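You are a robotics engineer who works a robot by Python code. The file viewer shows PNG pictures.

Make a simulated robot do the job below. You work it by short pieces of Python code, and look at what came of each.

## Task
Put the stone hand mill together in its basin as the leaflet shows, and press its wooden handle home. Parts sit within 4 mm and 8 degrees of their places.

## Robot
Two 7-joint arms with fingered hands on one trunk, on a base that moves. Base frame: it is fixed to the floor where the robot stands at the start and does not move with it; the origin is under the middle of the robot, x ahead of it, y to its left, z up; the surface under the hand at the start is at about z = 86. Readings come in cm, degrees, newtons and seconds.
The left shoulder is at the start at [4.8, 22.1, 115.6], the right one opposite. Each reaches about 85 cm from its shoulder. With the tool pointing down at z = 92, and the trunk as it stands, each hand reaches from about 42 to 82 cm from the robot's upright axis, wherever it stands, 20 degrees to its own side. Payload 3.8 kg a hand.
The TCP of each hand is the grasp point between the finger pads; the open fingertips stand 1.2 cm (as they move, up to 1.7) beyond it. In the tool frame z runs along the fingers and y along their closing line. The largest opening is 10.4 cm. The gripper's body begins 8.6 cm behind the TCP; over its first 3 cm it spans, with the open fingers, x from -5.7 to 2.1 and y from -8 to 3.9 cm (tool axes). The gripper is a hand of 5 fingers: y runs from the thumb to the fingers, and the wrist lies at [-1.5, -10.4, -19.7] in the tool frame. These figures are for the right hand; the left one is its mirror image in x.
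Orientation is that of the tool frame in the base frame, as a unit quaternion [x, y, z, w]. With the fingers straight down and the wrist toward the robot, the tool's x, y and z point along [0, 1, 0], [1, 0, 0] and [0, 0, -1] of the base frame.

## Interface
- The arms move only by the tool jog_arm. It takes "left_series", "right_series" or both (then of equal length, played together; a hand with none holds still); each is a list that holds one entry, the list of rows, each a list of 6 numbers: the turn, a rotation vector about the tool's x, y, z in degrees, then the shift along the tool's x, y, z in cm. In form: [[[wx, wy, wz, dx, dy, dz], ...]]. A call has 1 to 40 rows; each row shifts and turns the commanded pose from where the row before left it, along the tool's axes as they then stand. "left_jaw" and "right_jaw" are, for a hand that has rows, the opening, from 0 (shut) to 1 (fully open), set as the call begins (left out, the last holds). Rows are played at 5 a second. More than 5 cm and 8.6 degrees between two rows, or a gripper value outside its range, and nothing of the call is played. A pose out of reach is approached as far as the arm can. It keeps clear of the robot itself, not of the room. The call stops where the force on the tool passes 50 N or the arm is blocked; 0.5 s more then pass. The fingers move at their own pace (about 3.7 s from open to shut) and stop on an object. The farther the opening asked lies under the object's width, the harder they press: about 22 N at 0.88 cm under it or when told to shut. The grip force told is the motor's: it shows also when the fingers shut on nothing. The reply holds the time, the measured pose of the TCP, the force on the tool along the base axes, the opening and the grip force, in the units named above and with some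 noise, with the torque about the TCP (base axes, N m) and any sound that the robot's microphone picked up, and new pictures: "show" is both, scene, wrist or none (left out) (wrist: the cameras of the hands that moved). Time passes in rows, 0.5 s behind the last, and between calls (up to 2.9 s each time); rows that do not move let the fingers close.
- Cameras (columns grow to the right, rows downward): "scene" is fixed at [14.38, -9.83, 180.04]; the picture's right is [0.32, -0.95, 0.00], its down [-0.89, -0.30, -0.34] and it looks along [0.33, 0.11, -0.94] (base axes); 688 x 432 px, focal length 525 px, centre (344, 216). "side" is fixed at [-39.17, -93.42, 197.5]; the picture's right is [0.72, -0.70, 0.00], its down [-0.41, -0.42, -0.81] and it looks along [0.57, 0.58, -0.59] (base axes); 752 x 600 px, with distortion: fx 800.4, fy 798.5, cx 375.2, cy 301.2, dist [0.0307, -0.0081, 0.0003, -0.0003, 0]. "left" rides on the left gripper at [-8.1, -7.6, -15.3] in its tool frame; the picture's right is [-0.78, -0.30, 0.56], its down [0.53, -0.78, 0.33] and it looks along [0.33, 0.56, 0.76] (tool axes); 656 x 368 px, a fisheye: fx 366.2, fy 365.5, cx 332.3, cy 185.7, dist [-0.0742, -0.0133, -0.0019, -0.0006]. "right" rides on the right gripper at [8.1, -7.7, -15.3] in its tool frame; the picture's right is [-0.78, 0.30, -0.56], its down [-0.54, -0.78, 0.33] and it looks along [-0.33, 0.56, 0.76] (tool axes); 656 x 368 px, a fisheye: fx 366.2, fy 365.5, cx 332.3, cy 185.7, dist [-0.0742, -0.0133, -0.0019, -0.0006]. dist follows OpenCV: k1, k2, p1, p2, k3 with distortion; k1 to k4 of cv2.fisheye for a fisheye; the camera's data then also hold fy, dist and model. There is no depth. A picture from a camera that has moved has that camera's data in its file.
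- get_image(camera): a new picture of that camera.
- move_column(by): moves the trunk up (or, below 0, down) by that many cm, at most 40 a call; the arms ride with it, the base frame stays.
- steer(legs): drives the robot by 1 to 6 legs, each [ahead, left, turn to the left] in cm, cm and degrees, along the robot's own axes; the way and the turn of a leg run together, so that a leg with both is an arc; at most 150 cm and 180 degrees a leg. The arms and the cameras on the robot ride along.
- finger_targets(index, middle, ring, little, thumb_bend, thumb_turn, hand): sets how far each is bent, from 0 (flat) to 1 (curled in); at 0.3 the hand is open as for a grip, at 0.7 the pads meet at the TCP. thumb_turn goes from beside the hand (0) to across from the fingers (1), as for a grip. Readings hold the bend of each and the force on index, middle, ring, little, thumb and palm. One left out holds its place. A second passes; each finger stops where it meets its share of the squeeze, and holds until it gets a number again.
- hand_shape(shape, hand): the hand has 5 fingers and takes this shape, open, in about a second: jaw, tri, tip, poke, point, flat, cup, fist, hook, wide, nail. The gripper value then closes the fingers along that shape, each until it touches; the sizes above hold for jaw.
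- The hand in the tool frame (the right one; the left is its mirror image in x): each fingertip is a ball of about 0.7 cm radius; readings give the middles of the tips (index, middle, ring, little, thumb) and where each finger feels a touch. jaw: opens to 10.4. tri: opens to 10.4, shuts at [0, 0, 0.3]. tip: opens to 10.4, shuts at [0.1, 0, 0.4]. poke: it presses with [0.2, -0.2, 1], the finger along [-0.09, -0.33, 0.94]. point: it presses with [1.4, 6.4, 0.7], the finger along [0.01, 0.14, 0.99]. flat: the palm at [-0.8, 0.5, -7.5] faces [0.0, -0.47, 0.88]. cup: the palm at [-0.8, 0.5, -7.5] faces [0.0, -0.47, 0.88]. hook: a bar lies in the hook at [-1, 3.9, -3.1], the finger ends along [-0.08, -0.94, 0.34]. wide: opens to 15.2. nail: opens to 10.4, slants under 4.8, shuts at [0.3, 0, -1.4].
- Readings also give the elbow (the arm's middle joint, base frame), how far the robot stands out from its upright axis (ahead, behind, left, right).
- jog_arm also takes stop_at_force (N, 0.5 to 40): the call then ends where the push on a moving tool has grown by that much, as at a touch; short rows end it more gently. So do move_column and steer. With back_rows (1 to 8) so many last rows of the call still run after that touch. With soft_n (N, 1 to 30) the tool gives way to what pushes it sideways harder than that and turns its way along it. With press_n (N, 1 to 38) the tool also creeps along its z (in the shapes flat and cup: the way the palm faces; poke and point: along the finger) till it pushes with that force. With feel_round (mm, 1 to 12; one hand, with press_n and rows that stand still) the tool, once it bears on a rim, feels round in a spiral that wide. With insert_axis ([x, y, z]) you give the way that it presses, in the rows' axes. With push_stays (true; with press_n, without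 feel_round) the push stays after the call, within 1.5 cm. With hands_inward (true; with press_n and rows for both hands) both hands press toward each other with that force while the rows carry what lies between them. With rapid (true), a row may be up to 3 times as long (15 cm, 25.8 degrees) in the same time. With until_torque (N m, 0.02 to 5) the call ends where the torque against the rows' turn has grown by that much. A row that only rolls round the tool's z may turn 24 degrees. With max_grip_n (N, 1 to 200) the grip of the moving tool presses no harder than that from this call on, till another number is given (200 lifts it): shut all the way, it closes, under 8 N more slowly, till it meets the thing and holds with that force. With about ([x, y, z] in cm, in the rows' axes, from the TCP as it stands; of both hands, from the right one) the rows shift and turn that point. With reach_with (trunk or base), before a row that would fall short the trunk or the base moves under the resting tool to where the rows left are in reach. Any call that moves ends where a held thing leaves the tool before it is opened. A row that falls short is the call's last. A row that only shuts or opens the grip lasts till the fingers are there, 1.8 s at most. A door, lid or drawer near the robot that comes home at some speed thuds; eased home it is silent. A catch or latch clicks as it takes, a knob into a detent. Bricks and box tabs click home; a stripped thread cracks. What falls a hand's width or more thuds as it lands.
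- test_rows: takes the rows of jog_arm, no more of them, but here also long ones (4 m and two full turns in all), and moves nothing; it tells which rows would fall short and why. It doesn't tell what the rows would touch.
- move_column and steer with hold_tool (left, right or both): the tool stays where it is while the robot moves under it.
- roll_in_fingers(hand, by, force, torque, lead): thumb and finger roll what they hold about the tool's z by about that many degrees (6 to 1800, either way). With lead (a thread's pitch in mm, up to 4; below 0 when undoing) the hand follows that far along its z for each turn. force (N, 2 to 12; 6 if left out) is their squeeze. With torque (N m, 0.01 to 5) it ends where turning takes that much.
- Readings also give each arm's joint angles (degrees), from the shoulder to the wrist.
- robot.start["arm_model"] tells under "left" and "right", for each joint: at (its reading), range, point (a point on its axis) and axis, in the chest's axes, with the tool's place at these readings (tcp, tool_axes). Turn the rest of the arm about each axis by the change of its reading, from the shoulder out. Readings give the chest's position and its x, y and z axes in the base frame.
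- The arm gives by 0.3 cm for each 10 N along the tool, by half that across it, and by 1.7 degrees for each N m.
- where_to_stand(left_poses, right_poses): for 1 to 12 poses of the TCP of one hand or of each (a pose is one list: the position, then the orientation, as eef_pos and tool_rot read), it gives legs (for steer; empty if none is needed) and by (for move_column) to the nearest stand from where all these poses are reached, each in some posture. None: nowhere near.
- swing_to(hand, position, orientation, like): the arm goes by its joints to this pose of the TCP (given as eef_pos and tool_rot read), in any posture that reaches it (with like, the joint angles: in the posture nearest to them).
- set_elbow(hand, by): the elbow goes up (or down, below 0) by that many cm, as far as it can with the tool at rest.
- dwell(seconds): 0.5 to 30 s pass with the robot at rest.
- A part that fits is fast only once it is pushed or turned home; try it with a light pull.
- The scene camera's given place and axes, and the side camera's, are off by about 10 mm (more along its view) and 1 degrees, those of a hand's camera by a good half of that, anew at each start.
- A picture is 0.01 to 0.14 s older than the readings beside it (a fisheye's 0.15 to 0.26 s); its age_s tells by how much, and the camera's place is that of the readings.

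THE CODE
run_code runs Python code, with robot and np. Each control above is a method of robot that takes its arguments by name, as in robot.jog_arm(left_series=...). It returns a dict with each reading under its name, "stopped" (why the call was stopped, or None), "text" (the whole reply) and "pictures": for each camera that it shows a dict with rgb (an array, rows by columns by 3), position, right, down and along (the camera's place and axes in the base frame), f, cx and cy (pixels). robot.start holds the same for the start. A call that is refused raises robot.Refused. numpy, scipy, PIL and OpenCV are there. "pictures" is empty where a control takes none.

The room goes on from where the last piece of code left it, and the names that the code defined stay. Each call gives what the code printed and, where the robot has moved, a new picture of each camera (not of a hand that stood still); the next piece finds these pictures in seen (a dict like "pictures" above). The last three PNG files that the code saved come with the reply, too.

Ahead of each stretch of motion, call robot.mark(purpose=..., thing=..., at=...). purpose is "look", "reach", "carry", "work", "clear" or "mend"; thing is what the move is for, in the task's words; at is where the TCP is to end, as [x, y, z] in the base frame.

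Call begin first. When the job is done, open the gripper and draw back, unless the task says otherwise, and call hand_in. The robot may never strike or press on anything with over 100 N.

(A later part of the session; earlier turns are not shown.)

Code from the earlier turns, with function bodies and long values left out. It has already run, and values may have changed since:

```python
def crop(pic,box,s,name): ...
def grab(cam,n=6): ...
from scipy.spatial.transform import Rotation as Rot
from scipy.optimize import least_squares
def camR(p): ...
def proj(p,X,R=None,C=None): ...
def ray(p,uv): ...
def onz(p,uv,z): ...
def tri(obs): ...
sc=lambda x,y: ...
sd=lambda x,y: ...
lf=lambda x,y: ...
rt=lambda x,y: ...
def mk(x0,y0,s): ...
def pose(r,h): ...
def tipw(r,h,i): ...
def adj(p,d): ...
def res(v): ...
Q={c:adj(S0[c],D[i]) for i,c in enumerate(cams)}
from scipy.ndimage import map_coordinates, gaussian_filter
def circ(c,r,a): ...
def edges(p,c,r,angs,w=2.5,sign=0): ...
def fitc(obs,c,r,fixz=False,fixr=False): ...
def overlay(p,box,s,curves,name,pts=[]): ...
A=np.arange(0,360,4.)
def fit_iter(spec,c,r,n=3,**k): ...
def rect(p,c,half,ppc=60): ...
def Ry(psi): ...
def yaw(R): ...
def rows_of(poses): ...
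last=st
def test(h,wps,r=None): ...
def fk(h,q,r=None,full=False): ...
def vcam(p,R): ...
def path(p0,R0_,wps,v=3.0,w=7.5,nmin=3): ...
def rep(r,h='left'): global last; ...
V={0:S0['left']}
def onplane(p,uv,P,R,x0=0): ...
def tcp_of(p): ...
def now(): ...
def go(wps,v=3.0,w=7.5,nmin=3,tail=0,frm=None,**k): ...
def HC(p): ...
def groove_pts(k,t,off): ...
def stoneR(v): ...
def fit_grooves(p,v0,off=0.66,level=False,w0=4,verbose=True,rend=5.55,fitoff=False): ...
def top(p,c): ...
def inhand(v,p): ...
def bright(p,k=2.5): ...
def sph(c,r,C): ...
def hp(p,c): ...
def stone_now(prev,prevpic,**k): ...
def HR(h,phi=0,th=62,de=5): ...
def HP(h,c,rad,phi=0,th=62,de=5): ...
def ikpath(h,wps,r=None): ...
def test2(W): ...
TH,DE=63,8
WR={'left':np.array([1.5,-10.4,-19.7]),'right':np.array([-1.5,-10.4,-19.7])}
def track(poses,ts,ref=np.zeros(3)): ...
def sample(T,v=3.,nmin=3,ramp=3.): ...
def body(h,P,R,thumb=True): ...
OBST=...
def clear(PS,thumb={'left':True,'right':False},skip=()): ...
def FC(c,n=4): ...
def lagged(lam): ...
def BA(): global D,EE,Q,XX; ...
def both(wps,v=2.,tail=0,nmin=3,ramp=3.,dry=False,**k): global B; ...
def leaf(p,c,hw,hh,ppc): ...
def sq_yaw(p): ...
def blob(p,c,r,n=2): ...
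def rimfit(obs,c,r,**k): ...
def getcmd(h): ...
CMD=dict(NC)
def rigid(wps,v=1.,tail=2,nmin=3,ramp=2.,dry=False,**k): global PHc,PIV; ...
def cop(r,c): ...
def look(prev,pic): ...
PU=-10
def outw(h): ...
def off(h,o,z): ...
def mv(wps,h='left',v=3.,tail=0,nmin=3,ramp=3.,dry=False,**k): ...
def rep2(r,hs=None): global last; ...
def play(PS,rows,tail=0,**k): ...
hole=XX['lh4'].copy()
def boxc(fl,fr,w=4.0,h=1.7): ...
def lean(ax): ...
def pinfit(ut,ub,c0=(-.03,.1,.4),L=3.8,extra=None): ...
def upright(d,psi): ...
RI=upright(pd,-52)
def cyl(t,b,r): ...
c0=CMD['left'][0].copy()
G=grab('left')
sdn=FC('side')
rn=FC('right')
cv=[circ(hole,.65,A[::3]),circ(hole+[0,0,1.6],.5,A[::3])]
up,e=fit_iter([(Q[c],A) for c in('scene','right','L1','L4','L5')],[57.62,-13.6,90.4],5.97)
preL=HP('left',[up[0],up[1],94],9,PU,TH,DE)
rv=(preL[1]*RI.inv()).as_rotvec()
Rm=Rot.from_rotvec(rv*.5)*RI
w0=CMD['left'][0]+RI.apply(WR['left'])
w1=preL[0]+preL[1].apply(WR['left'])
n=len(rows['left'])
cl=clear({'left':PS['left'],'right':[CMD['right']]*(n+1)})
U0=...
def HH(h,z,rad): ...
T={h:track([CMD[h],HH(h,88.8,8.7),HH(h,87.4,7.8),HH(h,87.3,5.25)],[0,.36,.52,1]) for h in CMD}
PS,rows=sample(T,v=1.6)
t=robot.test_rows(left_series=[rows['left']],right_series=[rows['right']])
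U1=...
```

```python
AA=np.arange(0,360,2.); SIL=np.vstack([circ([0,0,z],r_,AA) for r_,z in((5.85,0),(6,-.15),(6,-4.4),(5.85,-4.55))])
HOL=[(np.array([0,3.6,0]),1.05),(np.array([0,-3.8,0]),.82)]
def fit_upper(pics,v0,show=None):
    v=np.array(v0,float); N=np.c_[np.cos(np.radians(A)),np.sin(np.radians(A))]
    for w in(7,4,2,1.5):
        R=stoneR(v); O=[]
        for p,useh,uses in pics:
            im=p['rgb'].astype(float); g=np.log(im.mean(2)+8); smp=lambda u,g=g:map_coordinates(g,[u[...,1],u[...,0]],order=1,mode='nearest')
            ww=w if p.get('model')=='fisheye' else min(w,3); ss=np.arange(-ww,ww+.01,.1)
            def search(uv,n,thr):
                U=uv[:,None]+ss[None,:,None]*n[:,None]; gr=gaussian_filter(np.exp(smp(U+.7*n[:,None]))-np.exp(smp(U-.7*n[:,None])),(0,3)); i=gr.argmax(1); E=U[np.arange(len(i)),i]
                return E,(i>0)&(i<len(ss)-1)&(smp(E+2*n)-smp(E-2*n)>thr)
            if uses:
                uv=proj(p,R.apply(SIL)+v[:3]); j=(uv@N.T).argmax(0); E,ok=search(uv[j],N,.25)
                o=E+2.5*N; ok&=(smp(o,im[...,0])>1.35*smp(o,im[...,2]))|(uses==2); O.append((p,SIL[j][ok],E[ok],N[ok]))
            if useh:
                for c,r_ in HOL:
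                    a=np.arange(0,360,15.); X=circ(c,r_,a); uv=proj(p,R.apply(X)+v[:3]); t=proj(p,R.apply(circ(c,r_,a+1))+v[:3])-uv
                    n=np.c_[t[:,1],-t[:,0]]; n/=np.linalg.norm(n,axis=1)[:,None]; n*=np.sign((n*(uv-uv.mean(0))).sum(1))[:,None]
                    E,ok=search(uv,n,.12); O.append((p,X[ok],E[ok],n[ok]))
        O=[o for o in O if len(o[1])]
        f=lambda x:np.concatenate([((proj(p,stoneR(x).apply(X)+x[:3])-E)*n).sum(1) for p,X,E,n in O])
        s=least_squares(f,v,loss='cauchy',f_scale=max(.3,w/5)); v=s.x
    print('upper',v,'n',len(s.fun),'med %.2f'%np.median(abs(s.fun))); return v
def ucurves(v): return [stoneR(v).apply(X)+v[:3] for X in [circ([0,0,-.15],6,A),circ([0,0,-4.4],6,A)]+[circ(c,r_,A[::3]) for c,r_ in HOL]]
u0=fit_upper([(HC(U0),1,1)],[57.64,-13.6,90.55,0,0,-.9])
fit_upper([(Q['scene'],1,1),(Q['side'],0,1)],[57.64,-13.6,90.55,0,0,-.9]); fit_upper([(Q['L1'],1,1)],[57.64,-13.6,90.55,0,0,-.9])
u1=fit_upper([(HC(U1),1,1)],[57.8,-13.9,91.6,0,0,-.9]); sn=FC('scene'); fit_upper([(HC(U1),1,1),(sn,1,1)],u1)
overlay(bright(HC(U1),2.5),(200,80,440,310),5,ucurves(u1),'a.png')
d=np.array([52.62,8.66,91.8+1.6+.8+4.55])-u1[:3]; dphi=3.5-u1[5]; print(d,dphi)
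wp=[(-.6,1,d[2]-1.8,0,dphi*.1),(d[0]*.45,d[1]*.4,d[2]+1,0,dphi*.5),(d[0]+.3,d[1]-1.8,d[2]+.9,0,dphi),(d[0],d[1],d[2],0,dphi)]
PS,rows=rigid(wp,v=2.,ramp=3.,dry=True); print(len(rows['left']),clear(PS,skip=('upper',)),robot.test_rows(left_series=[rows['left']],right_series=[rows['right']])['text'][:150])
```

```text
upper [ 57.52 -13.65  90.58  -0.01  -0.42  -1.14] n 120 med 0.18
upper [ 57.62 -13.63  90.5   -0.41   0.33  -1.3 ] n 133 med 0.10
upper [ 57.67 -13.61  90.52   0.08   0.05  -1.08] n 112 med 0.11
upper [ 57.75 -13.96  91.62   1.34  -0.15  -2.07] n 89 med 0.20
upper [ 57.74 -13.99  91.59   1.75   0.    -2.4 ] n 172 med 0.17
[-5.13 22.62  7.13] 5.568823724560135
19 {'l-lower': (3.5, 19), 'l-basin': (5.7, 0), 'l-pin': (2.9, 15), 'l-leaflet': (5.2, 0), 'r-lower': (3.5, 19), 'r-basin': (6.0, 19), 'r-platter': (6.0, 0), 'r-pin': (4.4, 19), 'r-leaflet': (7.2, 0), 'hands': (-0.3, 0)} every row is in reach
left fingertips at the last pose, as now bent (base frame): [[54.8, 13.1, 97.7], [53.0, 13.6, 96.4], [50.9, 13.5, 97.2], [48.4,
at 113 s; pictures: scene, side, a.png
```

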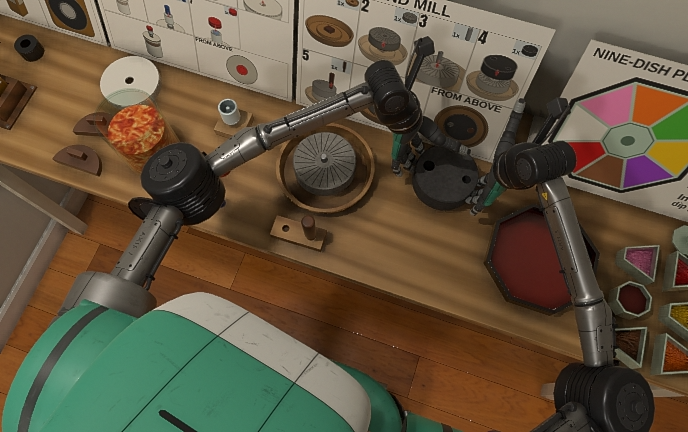

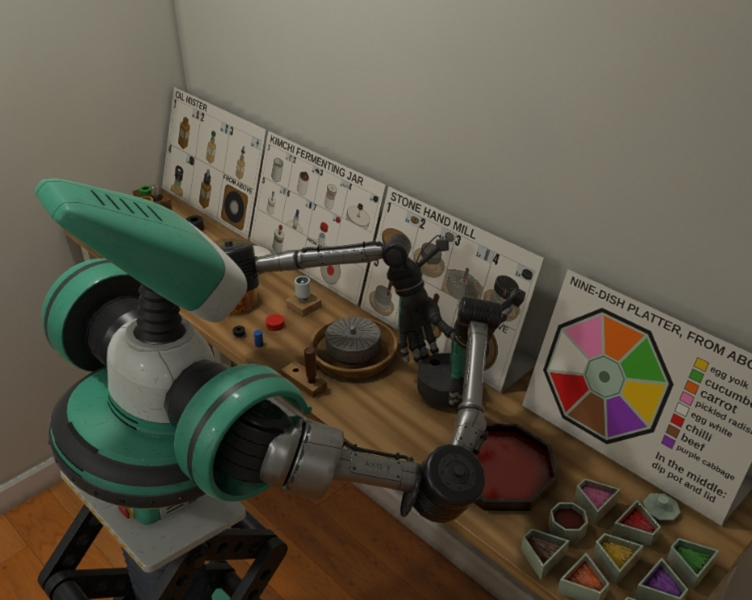

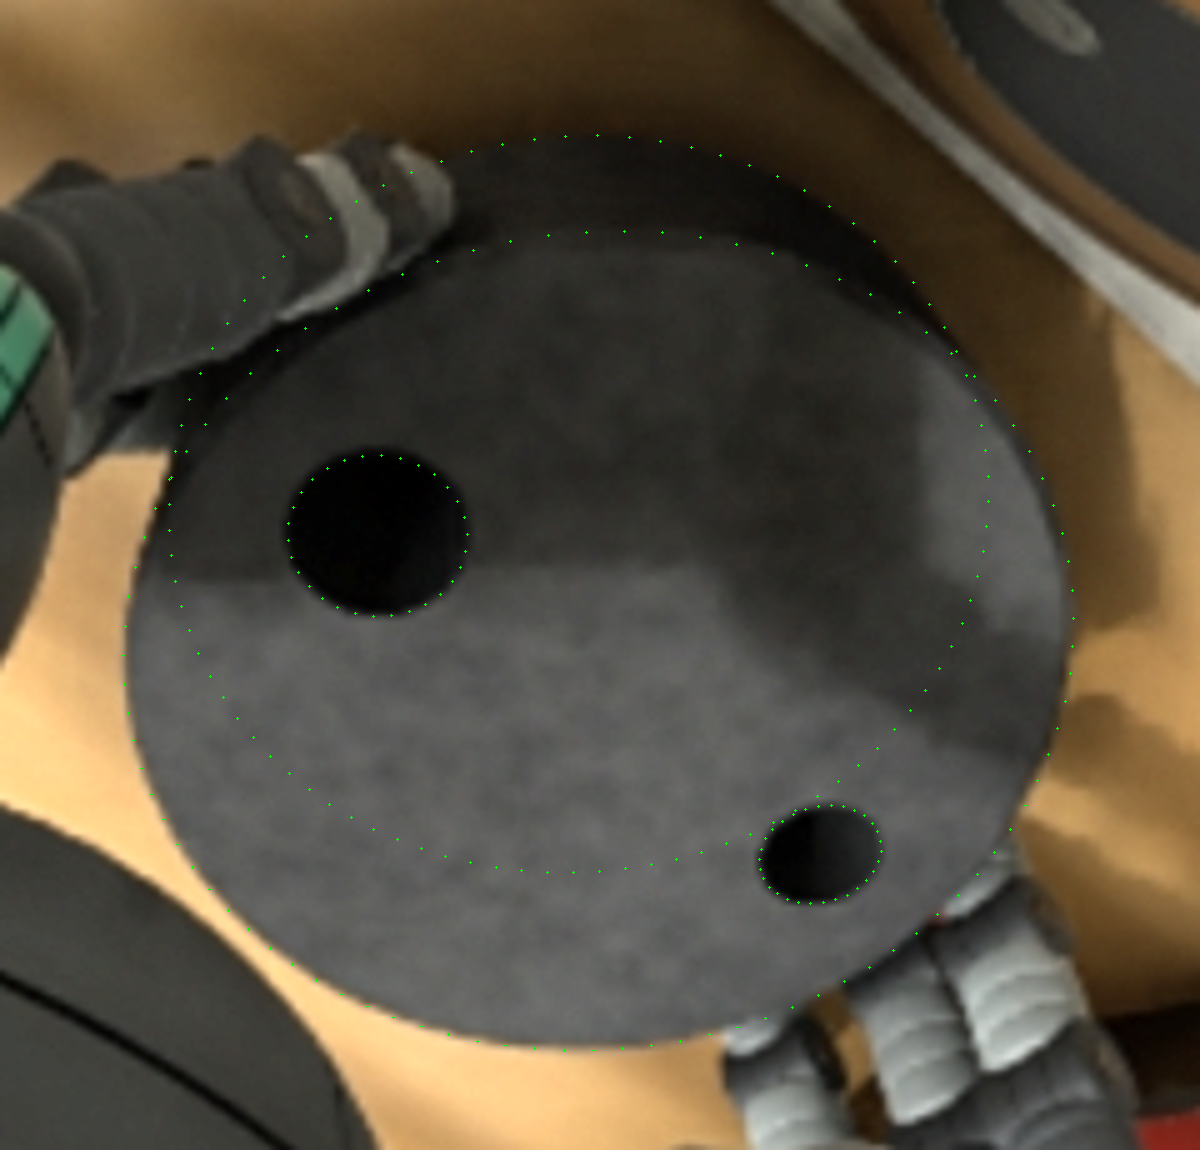

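```python
PIV=u1[:3]-stoneR(u1).apply([0,0,2.3]); d[1]-=.05
wp=[(-.6,1,d[2]-1.8,0,dphi*.1,-.4),(d[0]*.45,d[1]*.4,d[2]+1,0,dphi*.5,-.9),(d[0]+.3,d[1]-1.8,d[2]+.9,0,dphi,-1.4),(d[0],d[1],d[2],0,dphi,-1.4)]
r=rigid(wp,v=2.,ramp=3.)
def ulook(prev,pic,name=True):
    G=grab('left'); a,Rr=inhand(prev,pic); P,R=tcp_of(G); Rw=R*Rr; z=Rw.apply([0,0,1]); x=Rw.apply([1,0,0]); p=HC(G)
    v=fit_upper([(p,1,1)],[*(P+R.apply(a)),-57.3*z[1],57.3*z[0],np.degrees(np.arctan2(x[1],x[0]))])
    rr=rimfit([(p,np.arange(-25,105,2.))],[52.6,8.58,89.18],8.88,fixr=True,fixz=True); b=v[:3]-stoneR(v).apply([0,0,4.55])
    print('bottom',b,'rim',rr[0][:3],'%.3f'%rr[1],'bottom-rim',b-rr[0][:3],'in hand',inhand(v,G)[0])
    sn=FC('scene'); sdn=FC('side'); v2=fit_upper([(sn,1,2),(sdn,0,2)],v); print('fixed cams bottom',v2[:3]-stoneR(v2).apply([0,0,4.55]),'hole',hole)
    cv=ucurves(v)+[circ(hole-[0,0,.15],6,A)]
    overlay(bright(p,2.2),(190,20,450,310),4,cv+[circ(rr[0][:3],8.88,A)],'a.png'); overlay(bright(sdn,2),(305,275,405,375),10,cv,'b.png'); overlay(bright(sn,2),(275,105,375,205),10,cv,'c.png')
    return v,G
u2,U2=ulook(u1,U1)
```

```text
t 117.7 stopped None
  left [ 52.75   9.41 104.43] dev [ 0.42  1.04 -0.2 ] [2.76 0.19 0.3 ] F [2.81, 21.16, -5.81] ff [8.2, 5.6, 7.4, 0.1, 0.1, 0.0]
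     tips [[-0.9, 8.66, -1.49], [1.36, 9.77, -1.27], [3.22, 8.68, -1.36], [5.39, 7.6, -3.73], [-1.22, -3.74, 0.33]] touch [[-0.73, 8.35, -1.06], [1.27, 9.56, -0.84], [3.0, 8.63, -1.07], None, None] elbow [25.61, 42.2, 111.04] q [81.1, 47.7, -57.6, 97.8, 94.7, -88.9, 131.8]
  right [ 52.65   8.75 103.9 ] dev [ 0.22 -0.95 -0.7 ] [-2.86  0.43 -0.52] F [-2.54, -20.87, -7.07] ff [3.6, 8.2, 9.4, 0.0, 0.0, 0.1]
     tips [[0.89, 8.99, -1.67], [-1.15, 10.01, -1.34], [-3.07, 8.87, -1.6], [-5.44, 7.72, -3.83], [10.72, -4.68, -9.0]] touch [[0.78, 8.72, -1.41], [-1.14, 9.74, -0.94], [-2.97, 8.77, -1.27], None, None] elbow [32.72, -28.62, 109.69] q [82.7, 18.1, -60.1, 91.2, -104.9, 91.6, -21.2]
upper [52.52  8.6  98.64  1.54 -1.24  5.37] n 74 med 0.20
bottom [52.62  8.72 94.09] rim [52.62  8.46 89.18] 0.012 bottom-rim [-0.    0.26  4.91] in hand [0.89 4.49 3.31]
upper [52.64  8.71 98.56  1.77 -0.72  4.53] n 92 med 0.15
fixed cams bottom [52.7   8.85 94.01] hole [52.6   8.65 91.8 ]
at 118 s; pictures: scene, right, left, side, a.png, b.png, c.png
```

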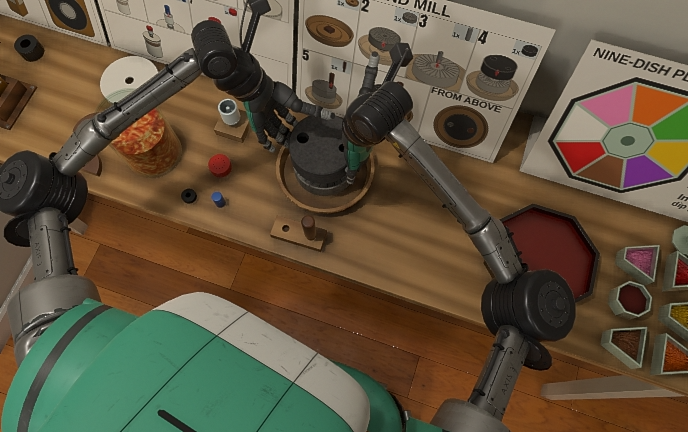

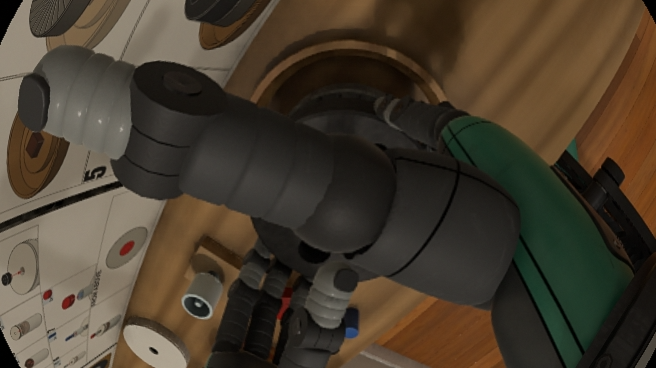

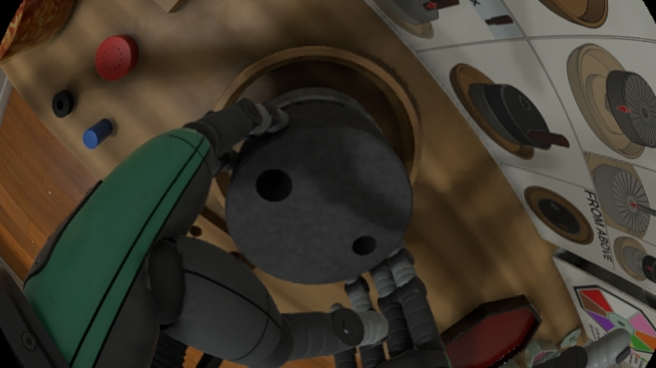

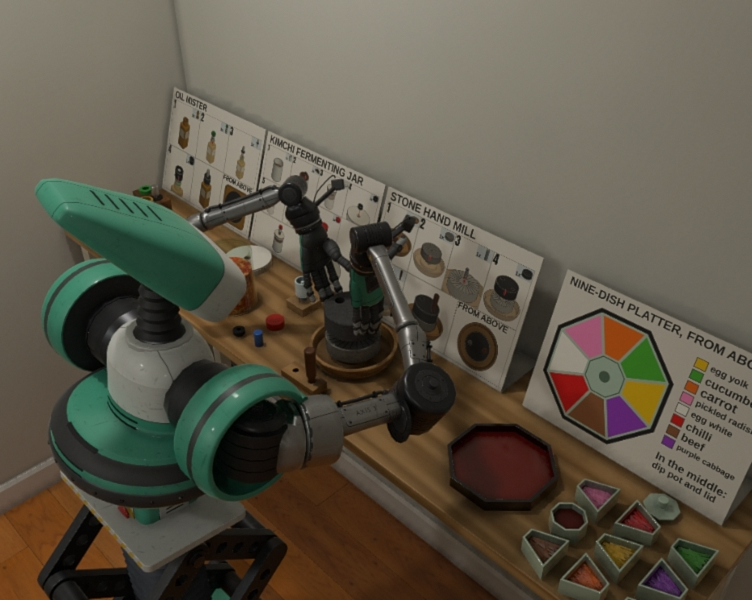

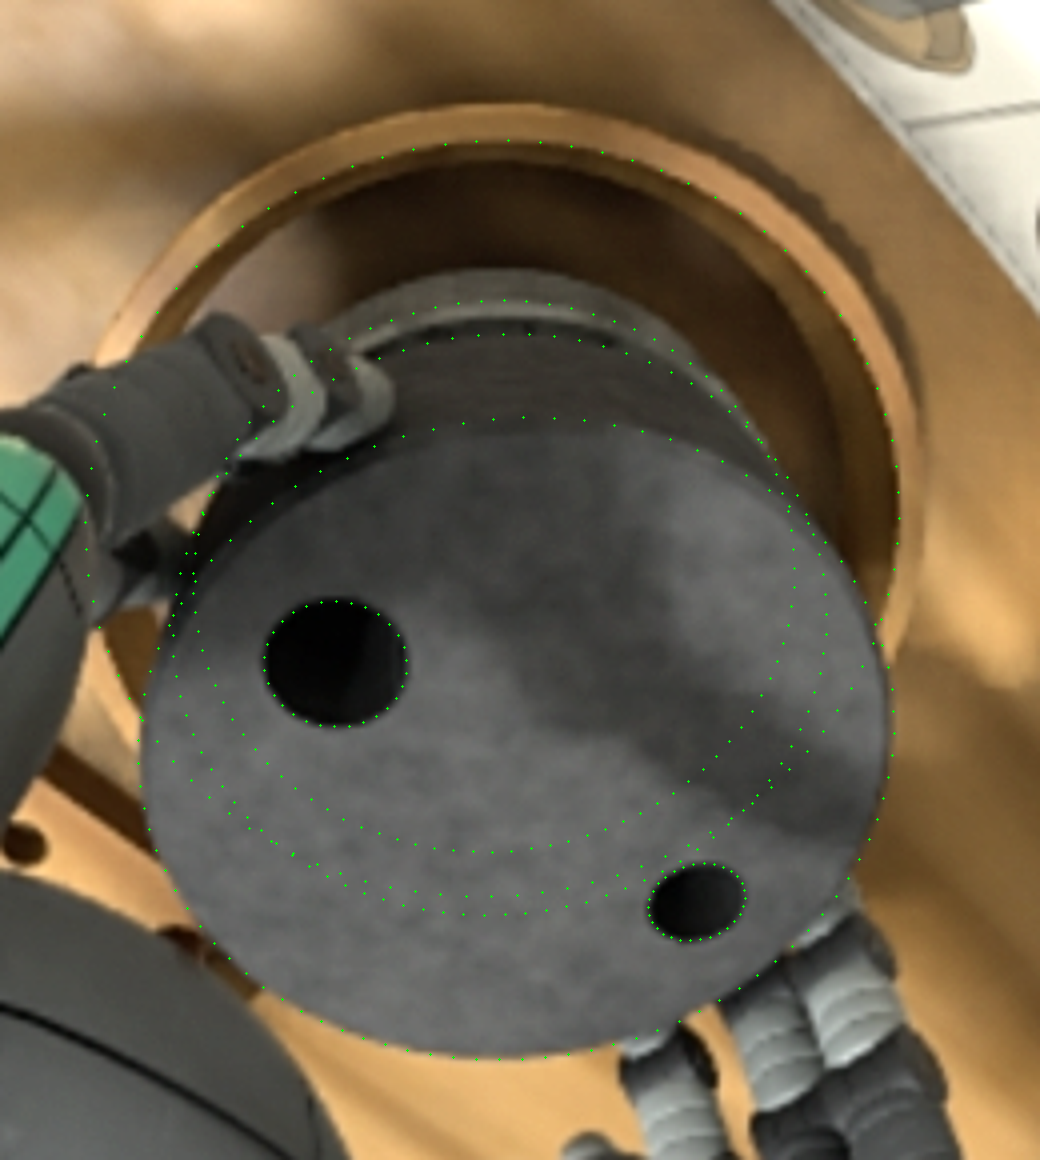

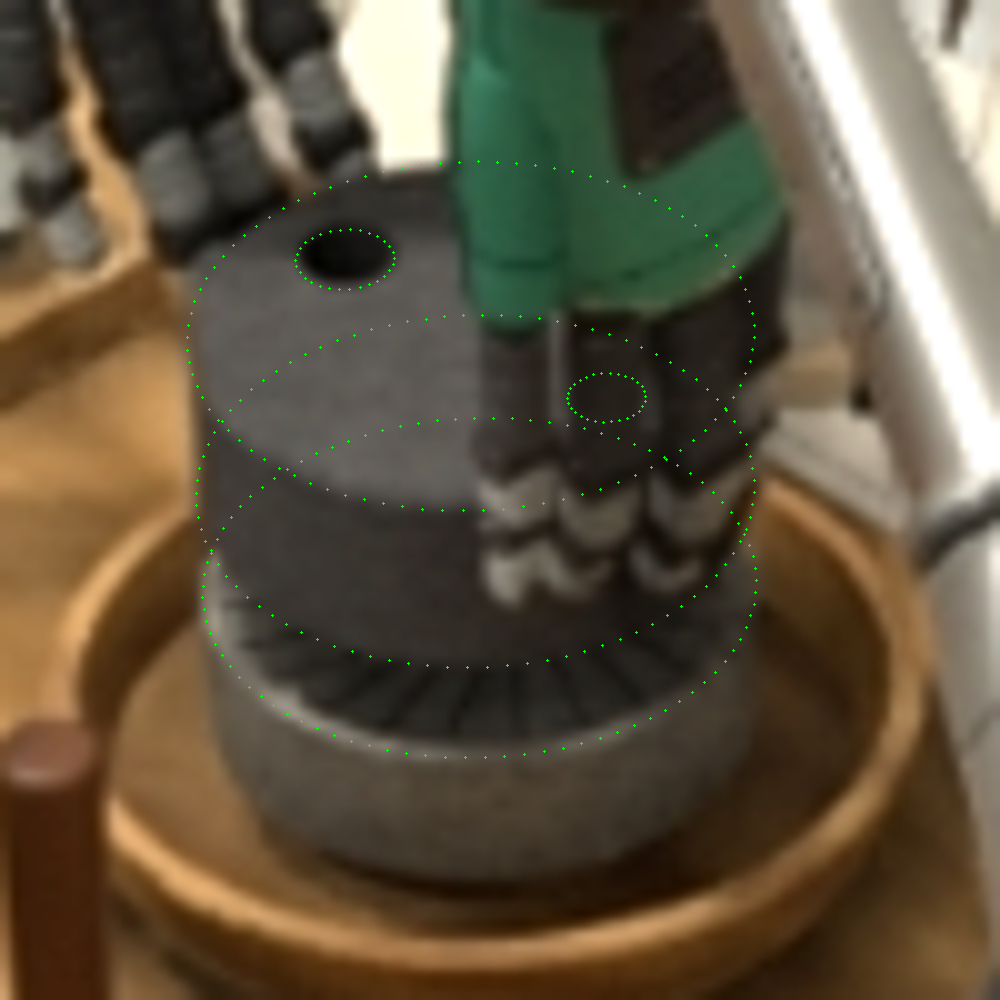

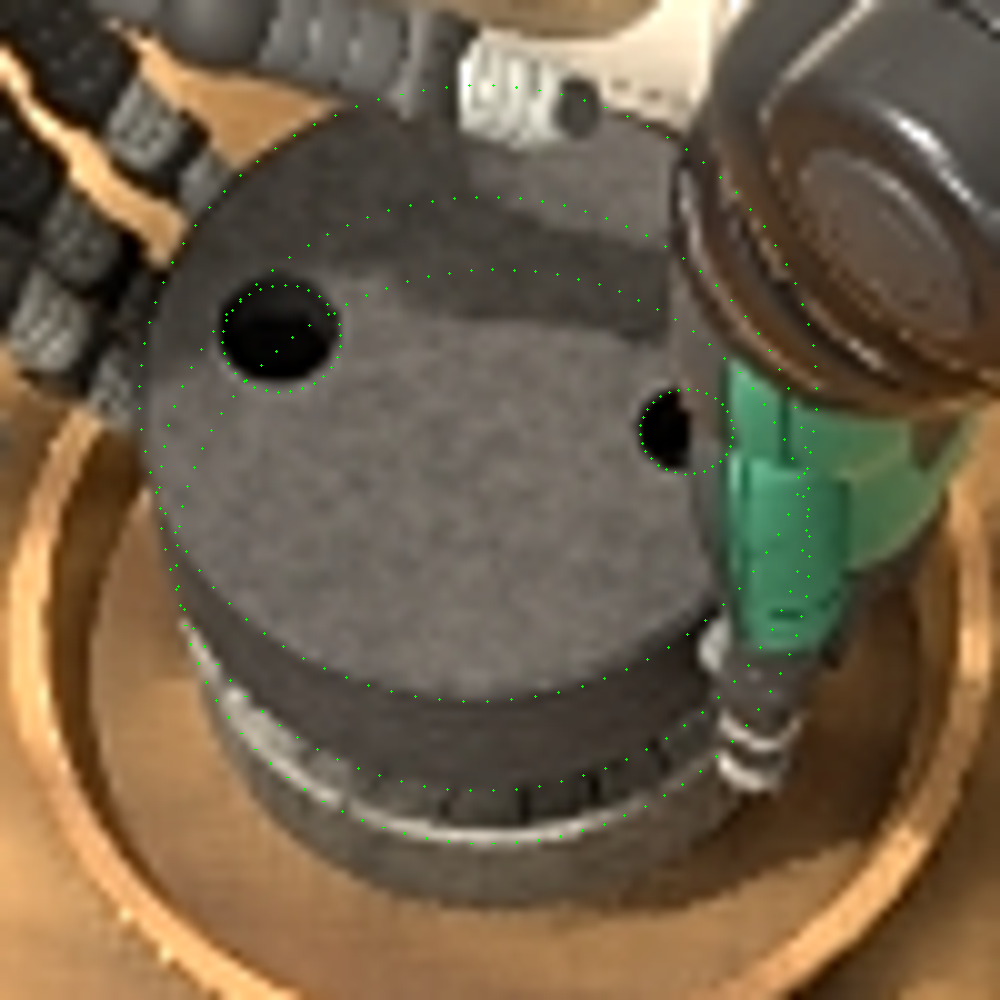

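```python
PIV=np.array([52.62,8.78,96.3])
r=rigid([(0,-.08,-.45,0,-1.2,-1.6,1.0),(0,-.08,-1.3,0,-1.2,-1.6,1.0)],v=.4)
fz=r['left_mean force'][2]+r['right_mean force'][2]; print('borne',fz)
if fz<-9:
    r=rigid([(0,0,-1.5)],v=.4); print('borne',r['left_mean force'][2]+r['right_mean force'][2])
u3,U3=ulook(u2,U2)
```

```text
t 119.8 stopped None
  left [ 52.82   9.66 102.62] dev [ 0.35  1.13 -0.72] [ 2.98 -0.13  0.28] F [2.58, 20.2, -6.94] ff [7.3, 7.0, 8.1, 0.1, 0.0, 0.0]
     tips [[-1.11, 8.61, -1.37], [1.09, 9.76, -1.16], [2.9, 8.74, -1.41], [5.39, 7.6, -3.73], [-1.22, -3.74, 0.33]] touch [[-0.88, 8.39, -1.05], [1.06, 9.63, -0.82], [2.81, 8.62, -0.94], None, None] elbow [25.58, 42.42, 110.23] q [78.9, 47.9, -57.5, 96.7, 95.3, -87.4, 128.9]
  right [ 52.91   8.86 102.7 ] dev [ 0.31 -1.   -0.57] [-2.92  0.3  -0.29] F [-3.06, -20.4, -6.36] ff [4.1, 8.7, 7.6, 0.1, 0.0, 0.0]
     tips [[0.89, 8.99, -1.67], [-1.15, 10.01, -1.34], [-3.07, 8.87, -1.6], [-5.44, 7.72, -3.83], [10.72, -4.68, -9.0]] touch [[0.67, 8.85, -1.35], [-1.12, 9.84, -1.06], [-2.98, 8.62, -1.21], None, None] elbow [32.68, -27.99, 109.7] q [82.7, 17.2, -61.4, 90.0, -105.6, 92.1, -20.2]
borne -13.3
t 121.6 stopped None
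  left [ 52.87   9.79 101.71] dev [ 0.4   1.26 -0.13] [ 3.34 -0.56  0.71] F [2.73, 20.76, 1.6] ff [7.5, 8.6, 7.1, 0.0, 0.1, 0.1]
     tips [[-1.08, 8.42, -1.26], [1.06, 9.58, -0.98], [2.89, 8.53, -1.3], [5.39, 7.6, -3.73], [-1.26, -3.68, 0.37]] touch [[-0.89, 8.22, -0.97], [1.1, 9.43, -0.62], [2.77, 8.42, -0.94], None, None] elbow [25.21, 42.22, 110.02] q [77.9, 48.1, -57.9, 96.9, 94.1, -86.5, 128.6]
  right [ 52.8    8.9  101.42] dev [ 0.2  -0.96 -0.35] [-3.28  0.05 -0.33] F [-3.15, -19.47, 0.53] ff [4.2, 7.5, 8.0, 0.0, 0.1, 0.0]
     tips [[0.89, 8.99, -1.67], [-1.13, 9.93, -1.31], [-3.08, 8.76, -1.57], [-5.44, 7.72, -3.83], [10.72, -4.68, -9.0]] touch [[0.65, 8.7, -1.23], [-0.98, 9.69, -1.04], [-2.86, 8.56, -1.19], None, None] elbow [32.43, -28.35, 109.59] q [81.7, 17.5, -62.4, 90.3, -106.5, 91.1, -20.4]
borne 2.13
upper [52.77  8.8  96.61  0.67 -0.9   2.5 ] n 66 med 0.22
bottom [52.84  8.85 92.06] rim [52.64  8.59 89.18] 0.009 bottom-rim [0.2  0.27 2.88] in hand [0.68 4.09 3.2 ]
upper [52.7   8.69 96.3  -0.46 -0.6   2.46] n 119 med 0.13
fixed cams bottom [52.75  8.65 91.75] hole [52.6   8.65 91.8 ]
at 122 s; pictures: scene, right, left, side, a.png, b.png, c.png
```

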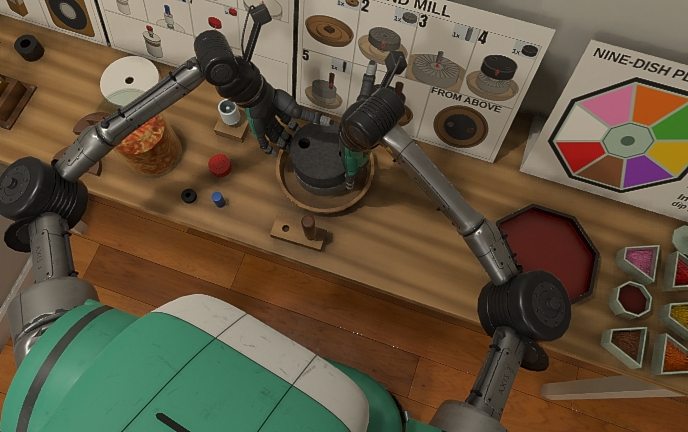

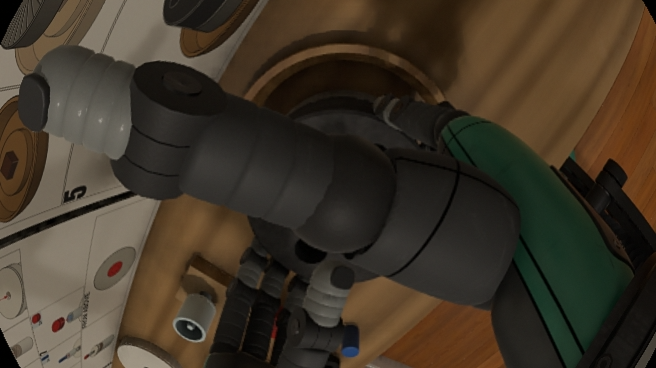

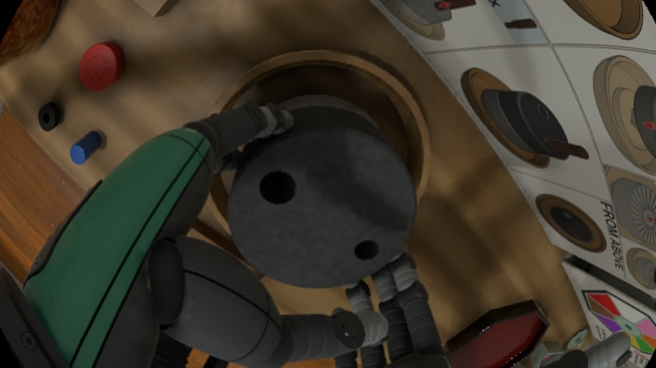

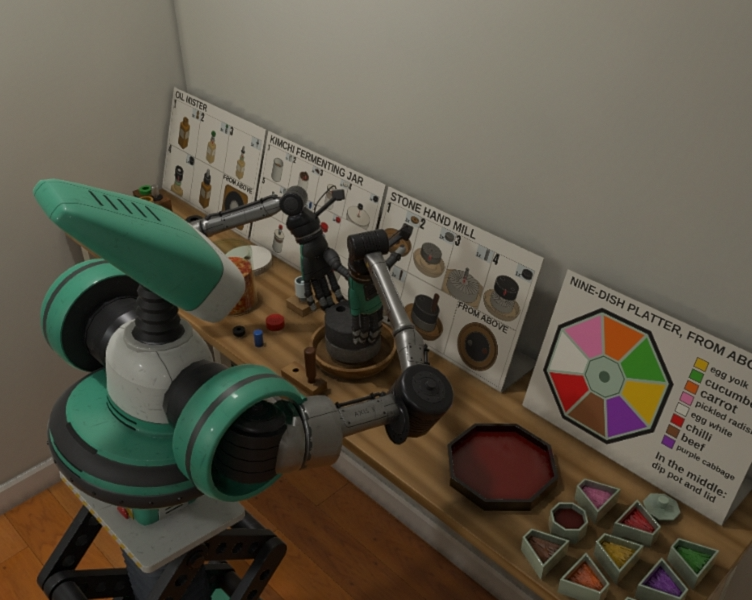

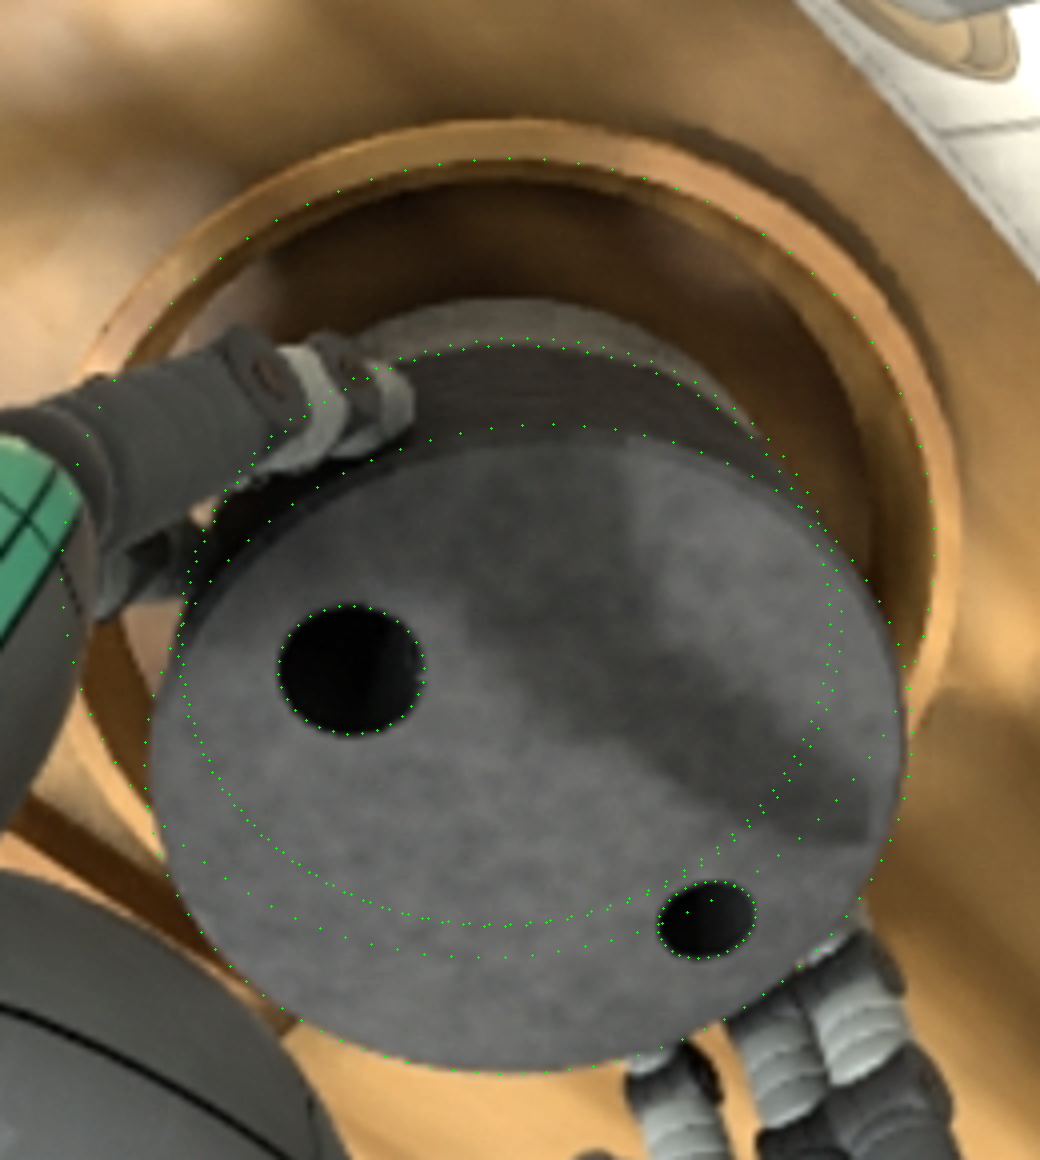

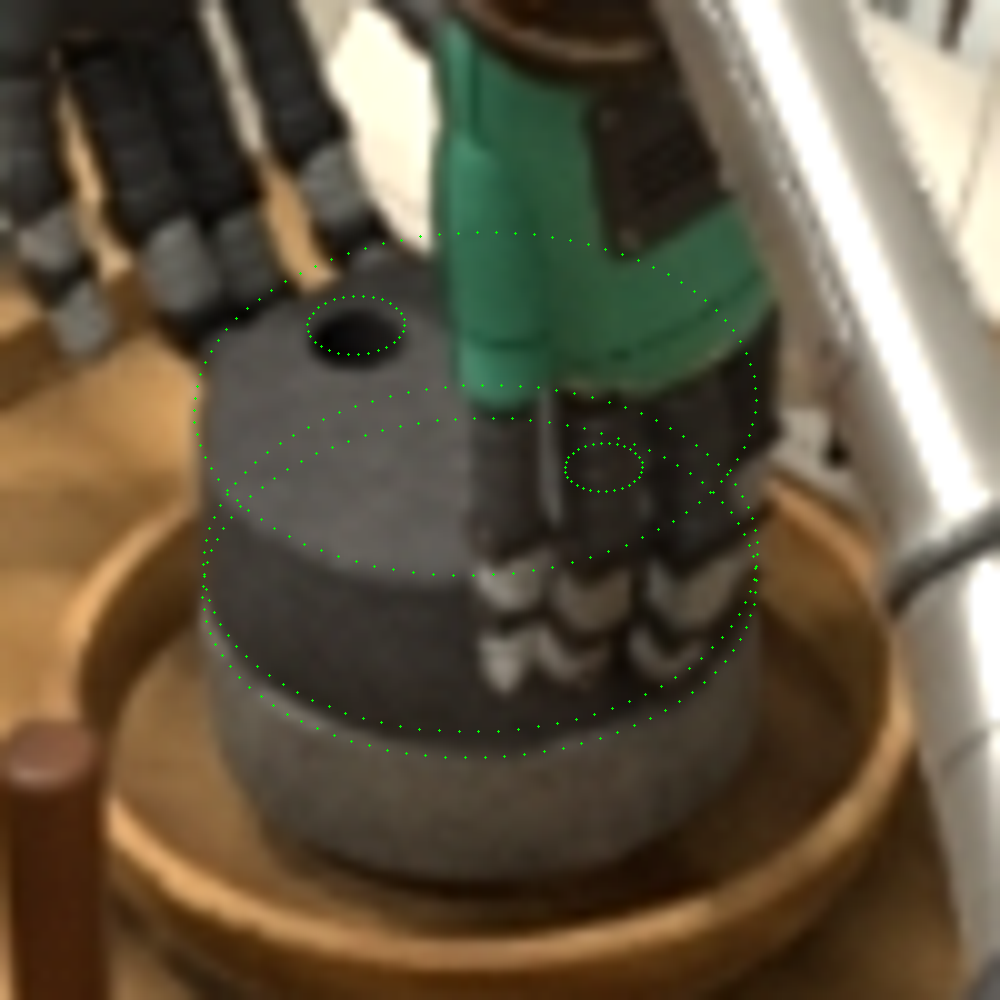

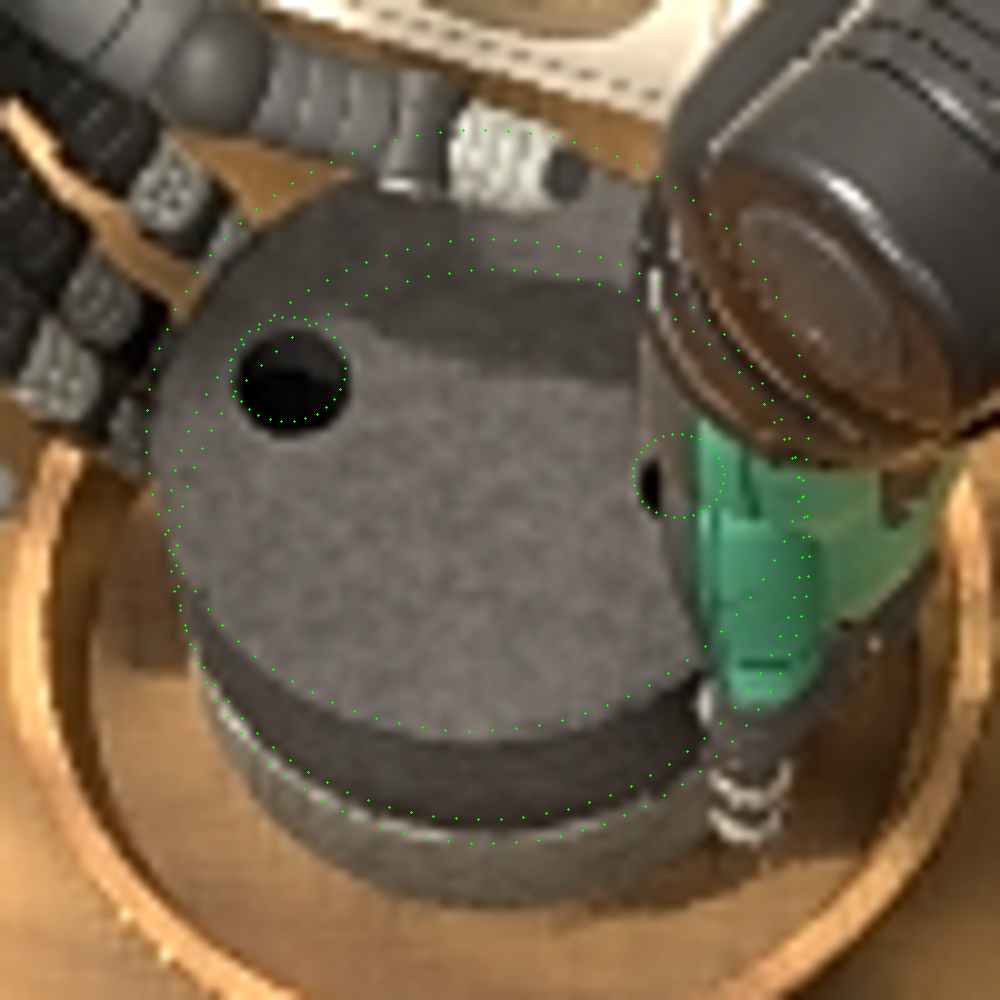

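```python
sn=FC('scene'); sdn=FC('side')
OBST['upper']=([52.65,8.65],6,96.4); OBST.pop('pin')
restR=HP('right',[54,-14,103],9,PU,TH,DE)
PHD=-50; overH=(np.array([38.7,6.6,99.5]),Ry(PHD))
T={'left':track([CMD['left'],off('left',3.3,.3),off('left',4.2,5.5),overH],[0,.16,.36,1]),
   'right':track([CMD['right'],off('right',3.3,.3),off('right',7,4),restR],[0,.16,.36,1])}
PS,rows=sample(T,v=3.); n=len(rows['left']); cl=clear({h:PS[h][int(n*.3):] for h in PS}); print(n,cl)
t=robot.test_rows(left_series=[rows['left']],right_series=[rows['right']]); print(t['text'][:100])
if min(v[0] for v in cl.values())>1.2 and 'every row' in t['text']:
    robot.mark(purpose='reach',thing='wooden handle',at=[38.7,6.6,94])
    r=play(PS,rows)
    r=rep2(robot.hand_shape(shape='tri',hand='left'),['left'])
    V[8]=grab('left'); sn=FC('scene'); sdn=FC('side')
    crop(bright(V[8],1.8),(180,0,540,368),4,'a.png'); crop(bright(sdn,1.8),(275,290,405,405),10,'b.png'); crop(bright(sn,1.8),(260,110,385,260),8,'c.png')
```

```text
46 {'l-handle': (6.0, 33), 'l-upper': (2.6, 0), 'l-lower': (5.0, 0), 'l-basin': (6.4, 0), 'r-upper': (3.5, 0), 'r-lower': (5.2, 0), 'r-basin': (5.8, 0)}
Traceback (most recent call last):
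  File "code63", line 9, in <module>
    t=robot.test_rows(left_series=[rows['left']],right_series=[rows['right']]); print(t['text'][:100])
Refused: the rows must be a list of 1 to 40 entries
at 122 s; pictures: none, as the robot has not moved
```

```python
def even(T,v=3.,slow=None):
    ss=np.linspace(0,1,201); M=[]
    for h in T:
        a=np.array(rows_of([T[h](s) for s in ss])); M+=[np.linalg.norm(a[:,:3],axis=1)/8.2,np.linalg.norm(a[:,3:],axis=1)/v]
    m=np.max(M,axis=0)+1e-6
    if slow: m=m*slow(ss[1:])
    c=np.r_[0,np.cumsum(m)]; c/=c[-1]
    return {h:(lambda s,f=T[h]:f(np.interp(s,c,ss))) for h in T}
PS,rows=sample(even(T,3.,lambda s:np.interp(s,[0,.16,.36],[2,2,1])),v=3.2); n=len(rows['left']); cl=clear({h:PS[h][8:] for h in PS}); print(n,cl)
t=robot.test_rows(left_series=[rows['left']],right_series=[rows['right']]); print(t['text'][:100])
if min(v[0] for v in cl.values())>1.2 and 'every row' in t['text']:
    robot.mark(purpose='reach',thing='wooden handle',at=[38.7,6.6,94])
    r=play(PS,rows)
    r=rep2(robot.hand_shape(shape='tri',hand='left'),['left'])
    V[8]=grab('left'); sn=FC('scene'); sdn=FC('side')
    crop(bright(V[8],1.8),(180,0,540,368),4,'a.png'); crop(bright(sdn,1.8),(275,290,405,405),10,'b.png'); crop(bright(sn,1.8),(260,110,385,260),8,'c.png')
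```

```text
24 {'l-handle': (6.0, 16), 'l-upper': (2.9, 4), 'l-lower': (7.0, 0)}
every row is in reach
left fingertips at the last pose, as now bent (base frame): [[43.4, -0.5, 100.
t 126.9 stopped None
  left [38.8   6.55 99.5 ] dev [ 0.1  -0.05  0.  ] [ 0.04 -0.11 -0.23] F [0.1, 0.7, 0.2] ff [0.1, 0.0, 0.0, 0.0, 0.0, 0.1]
     tips [[-0.92, 7.29, -0.49], [1.14, 9.4, -0.91], [2.32, 7.49, -0.49], [5.39, 7.6, -3.73], [-0.44, -5.02, 0.23]] touch None elbow [21.77, 44.99, 110.31] q [75.4, 57.0, -60.1, 134.9, 74.0, -72.2, 24.8]
  right [ 53.5  -17.05 111.51] dev [ 0.09 -0.16  0.02] [-0.41 -0.11  0.13] F [0.1, -0.4, -0.6] ff [0.1, 0.0, 0.0, 0.0, 0.0, 0.0]
     tips [[0.79, 8.57, -1.28], [-1.03, 8.45, -0.29], [-2.89, 7.38, -0.44], [-5.44, 7.72, -3.83], [10.72, -4.68, -9.0]] touch None elbow [24.09, -43.81, 111.28] q [78.5, 51.4, -41.3, 98.1, -87.7, 99.6, -38.8]
t 127.8 stopped None
  left [38.79  6.53 99.53] dev [ 0.09 -0.07  0.03] [-0.15  0.07 -0.01] F [0.4, 0.5, -1.0] ff [0.0, 0.0, 0.0, 0.0, 0.0, 0.0]
     tips [[-0.83, 5.77, 0.27], [0.92, 5.83, 0.32], [2.49, -0.83, -5.26], [3.62, -1.0, -5.77], [-0.11, -5.92, 0.14]] touch None elbow [21.77, 44.99, 110.31] q [75.4, 57.0, -60.1, 134.9, 74.0, -72.2, 24.9]
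at 128 s; pictures: scene, right, left, side, a.png, b.png, c.png
```

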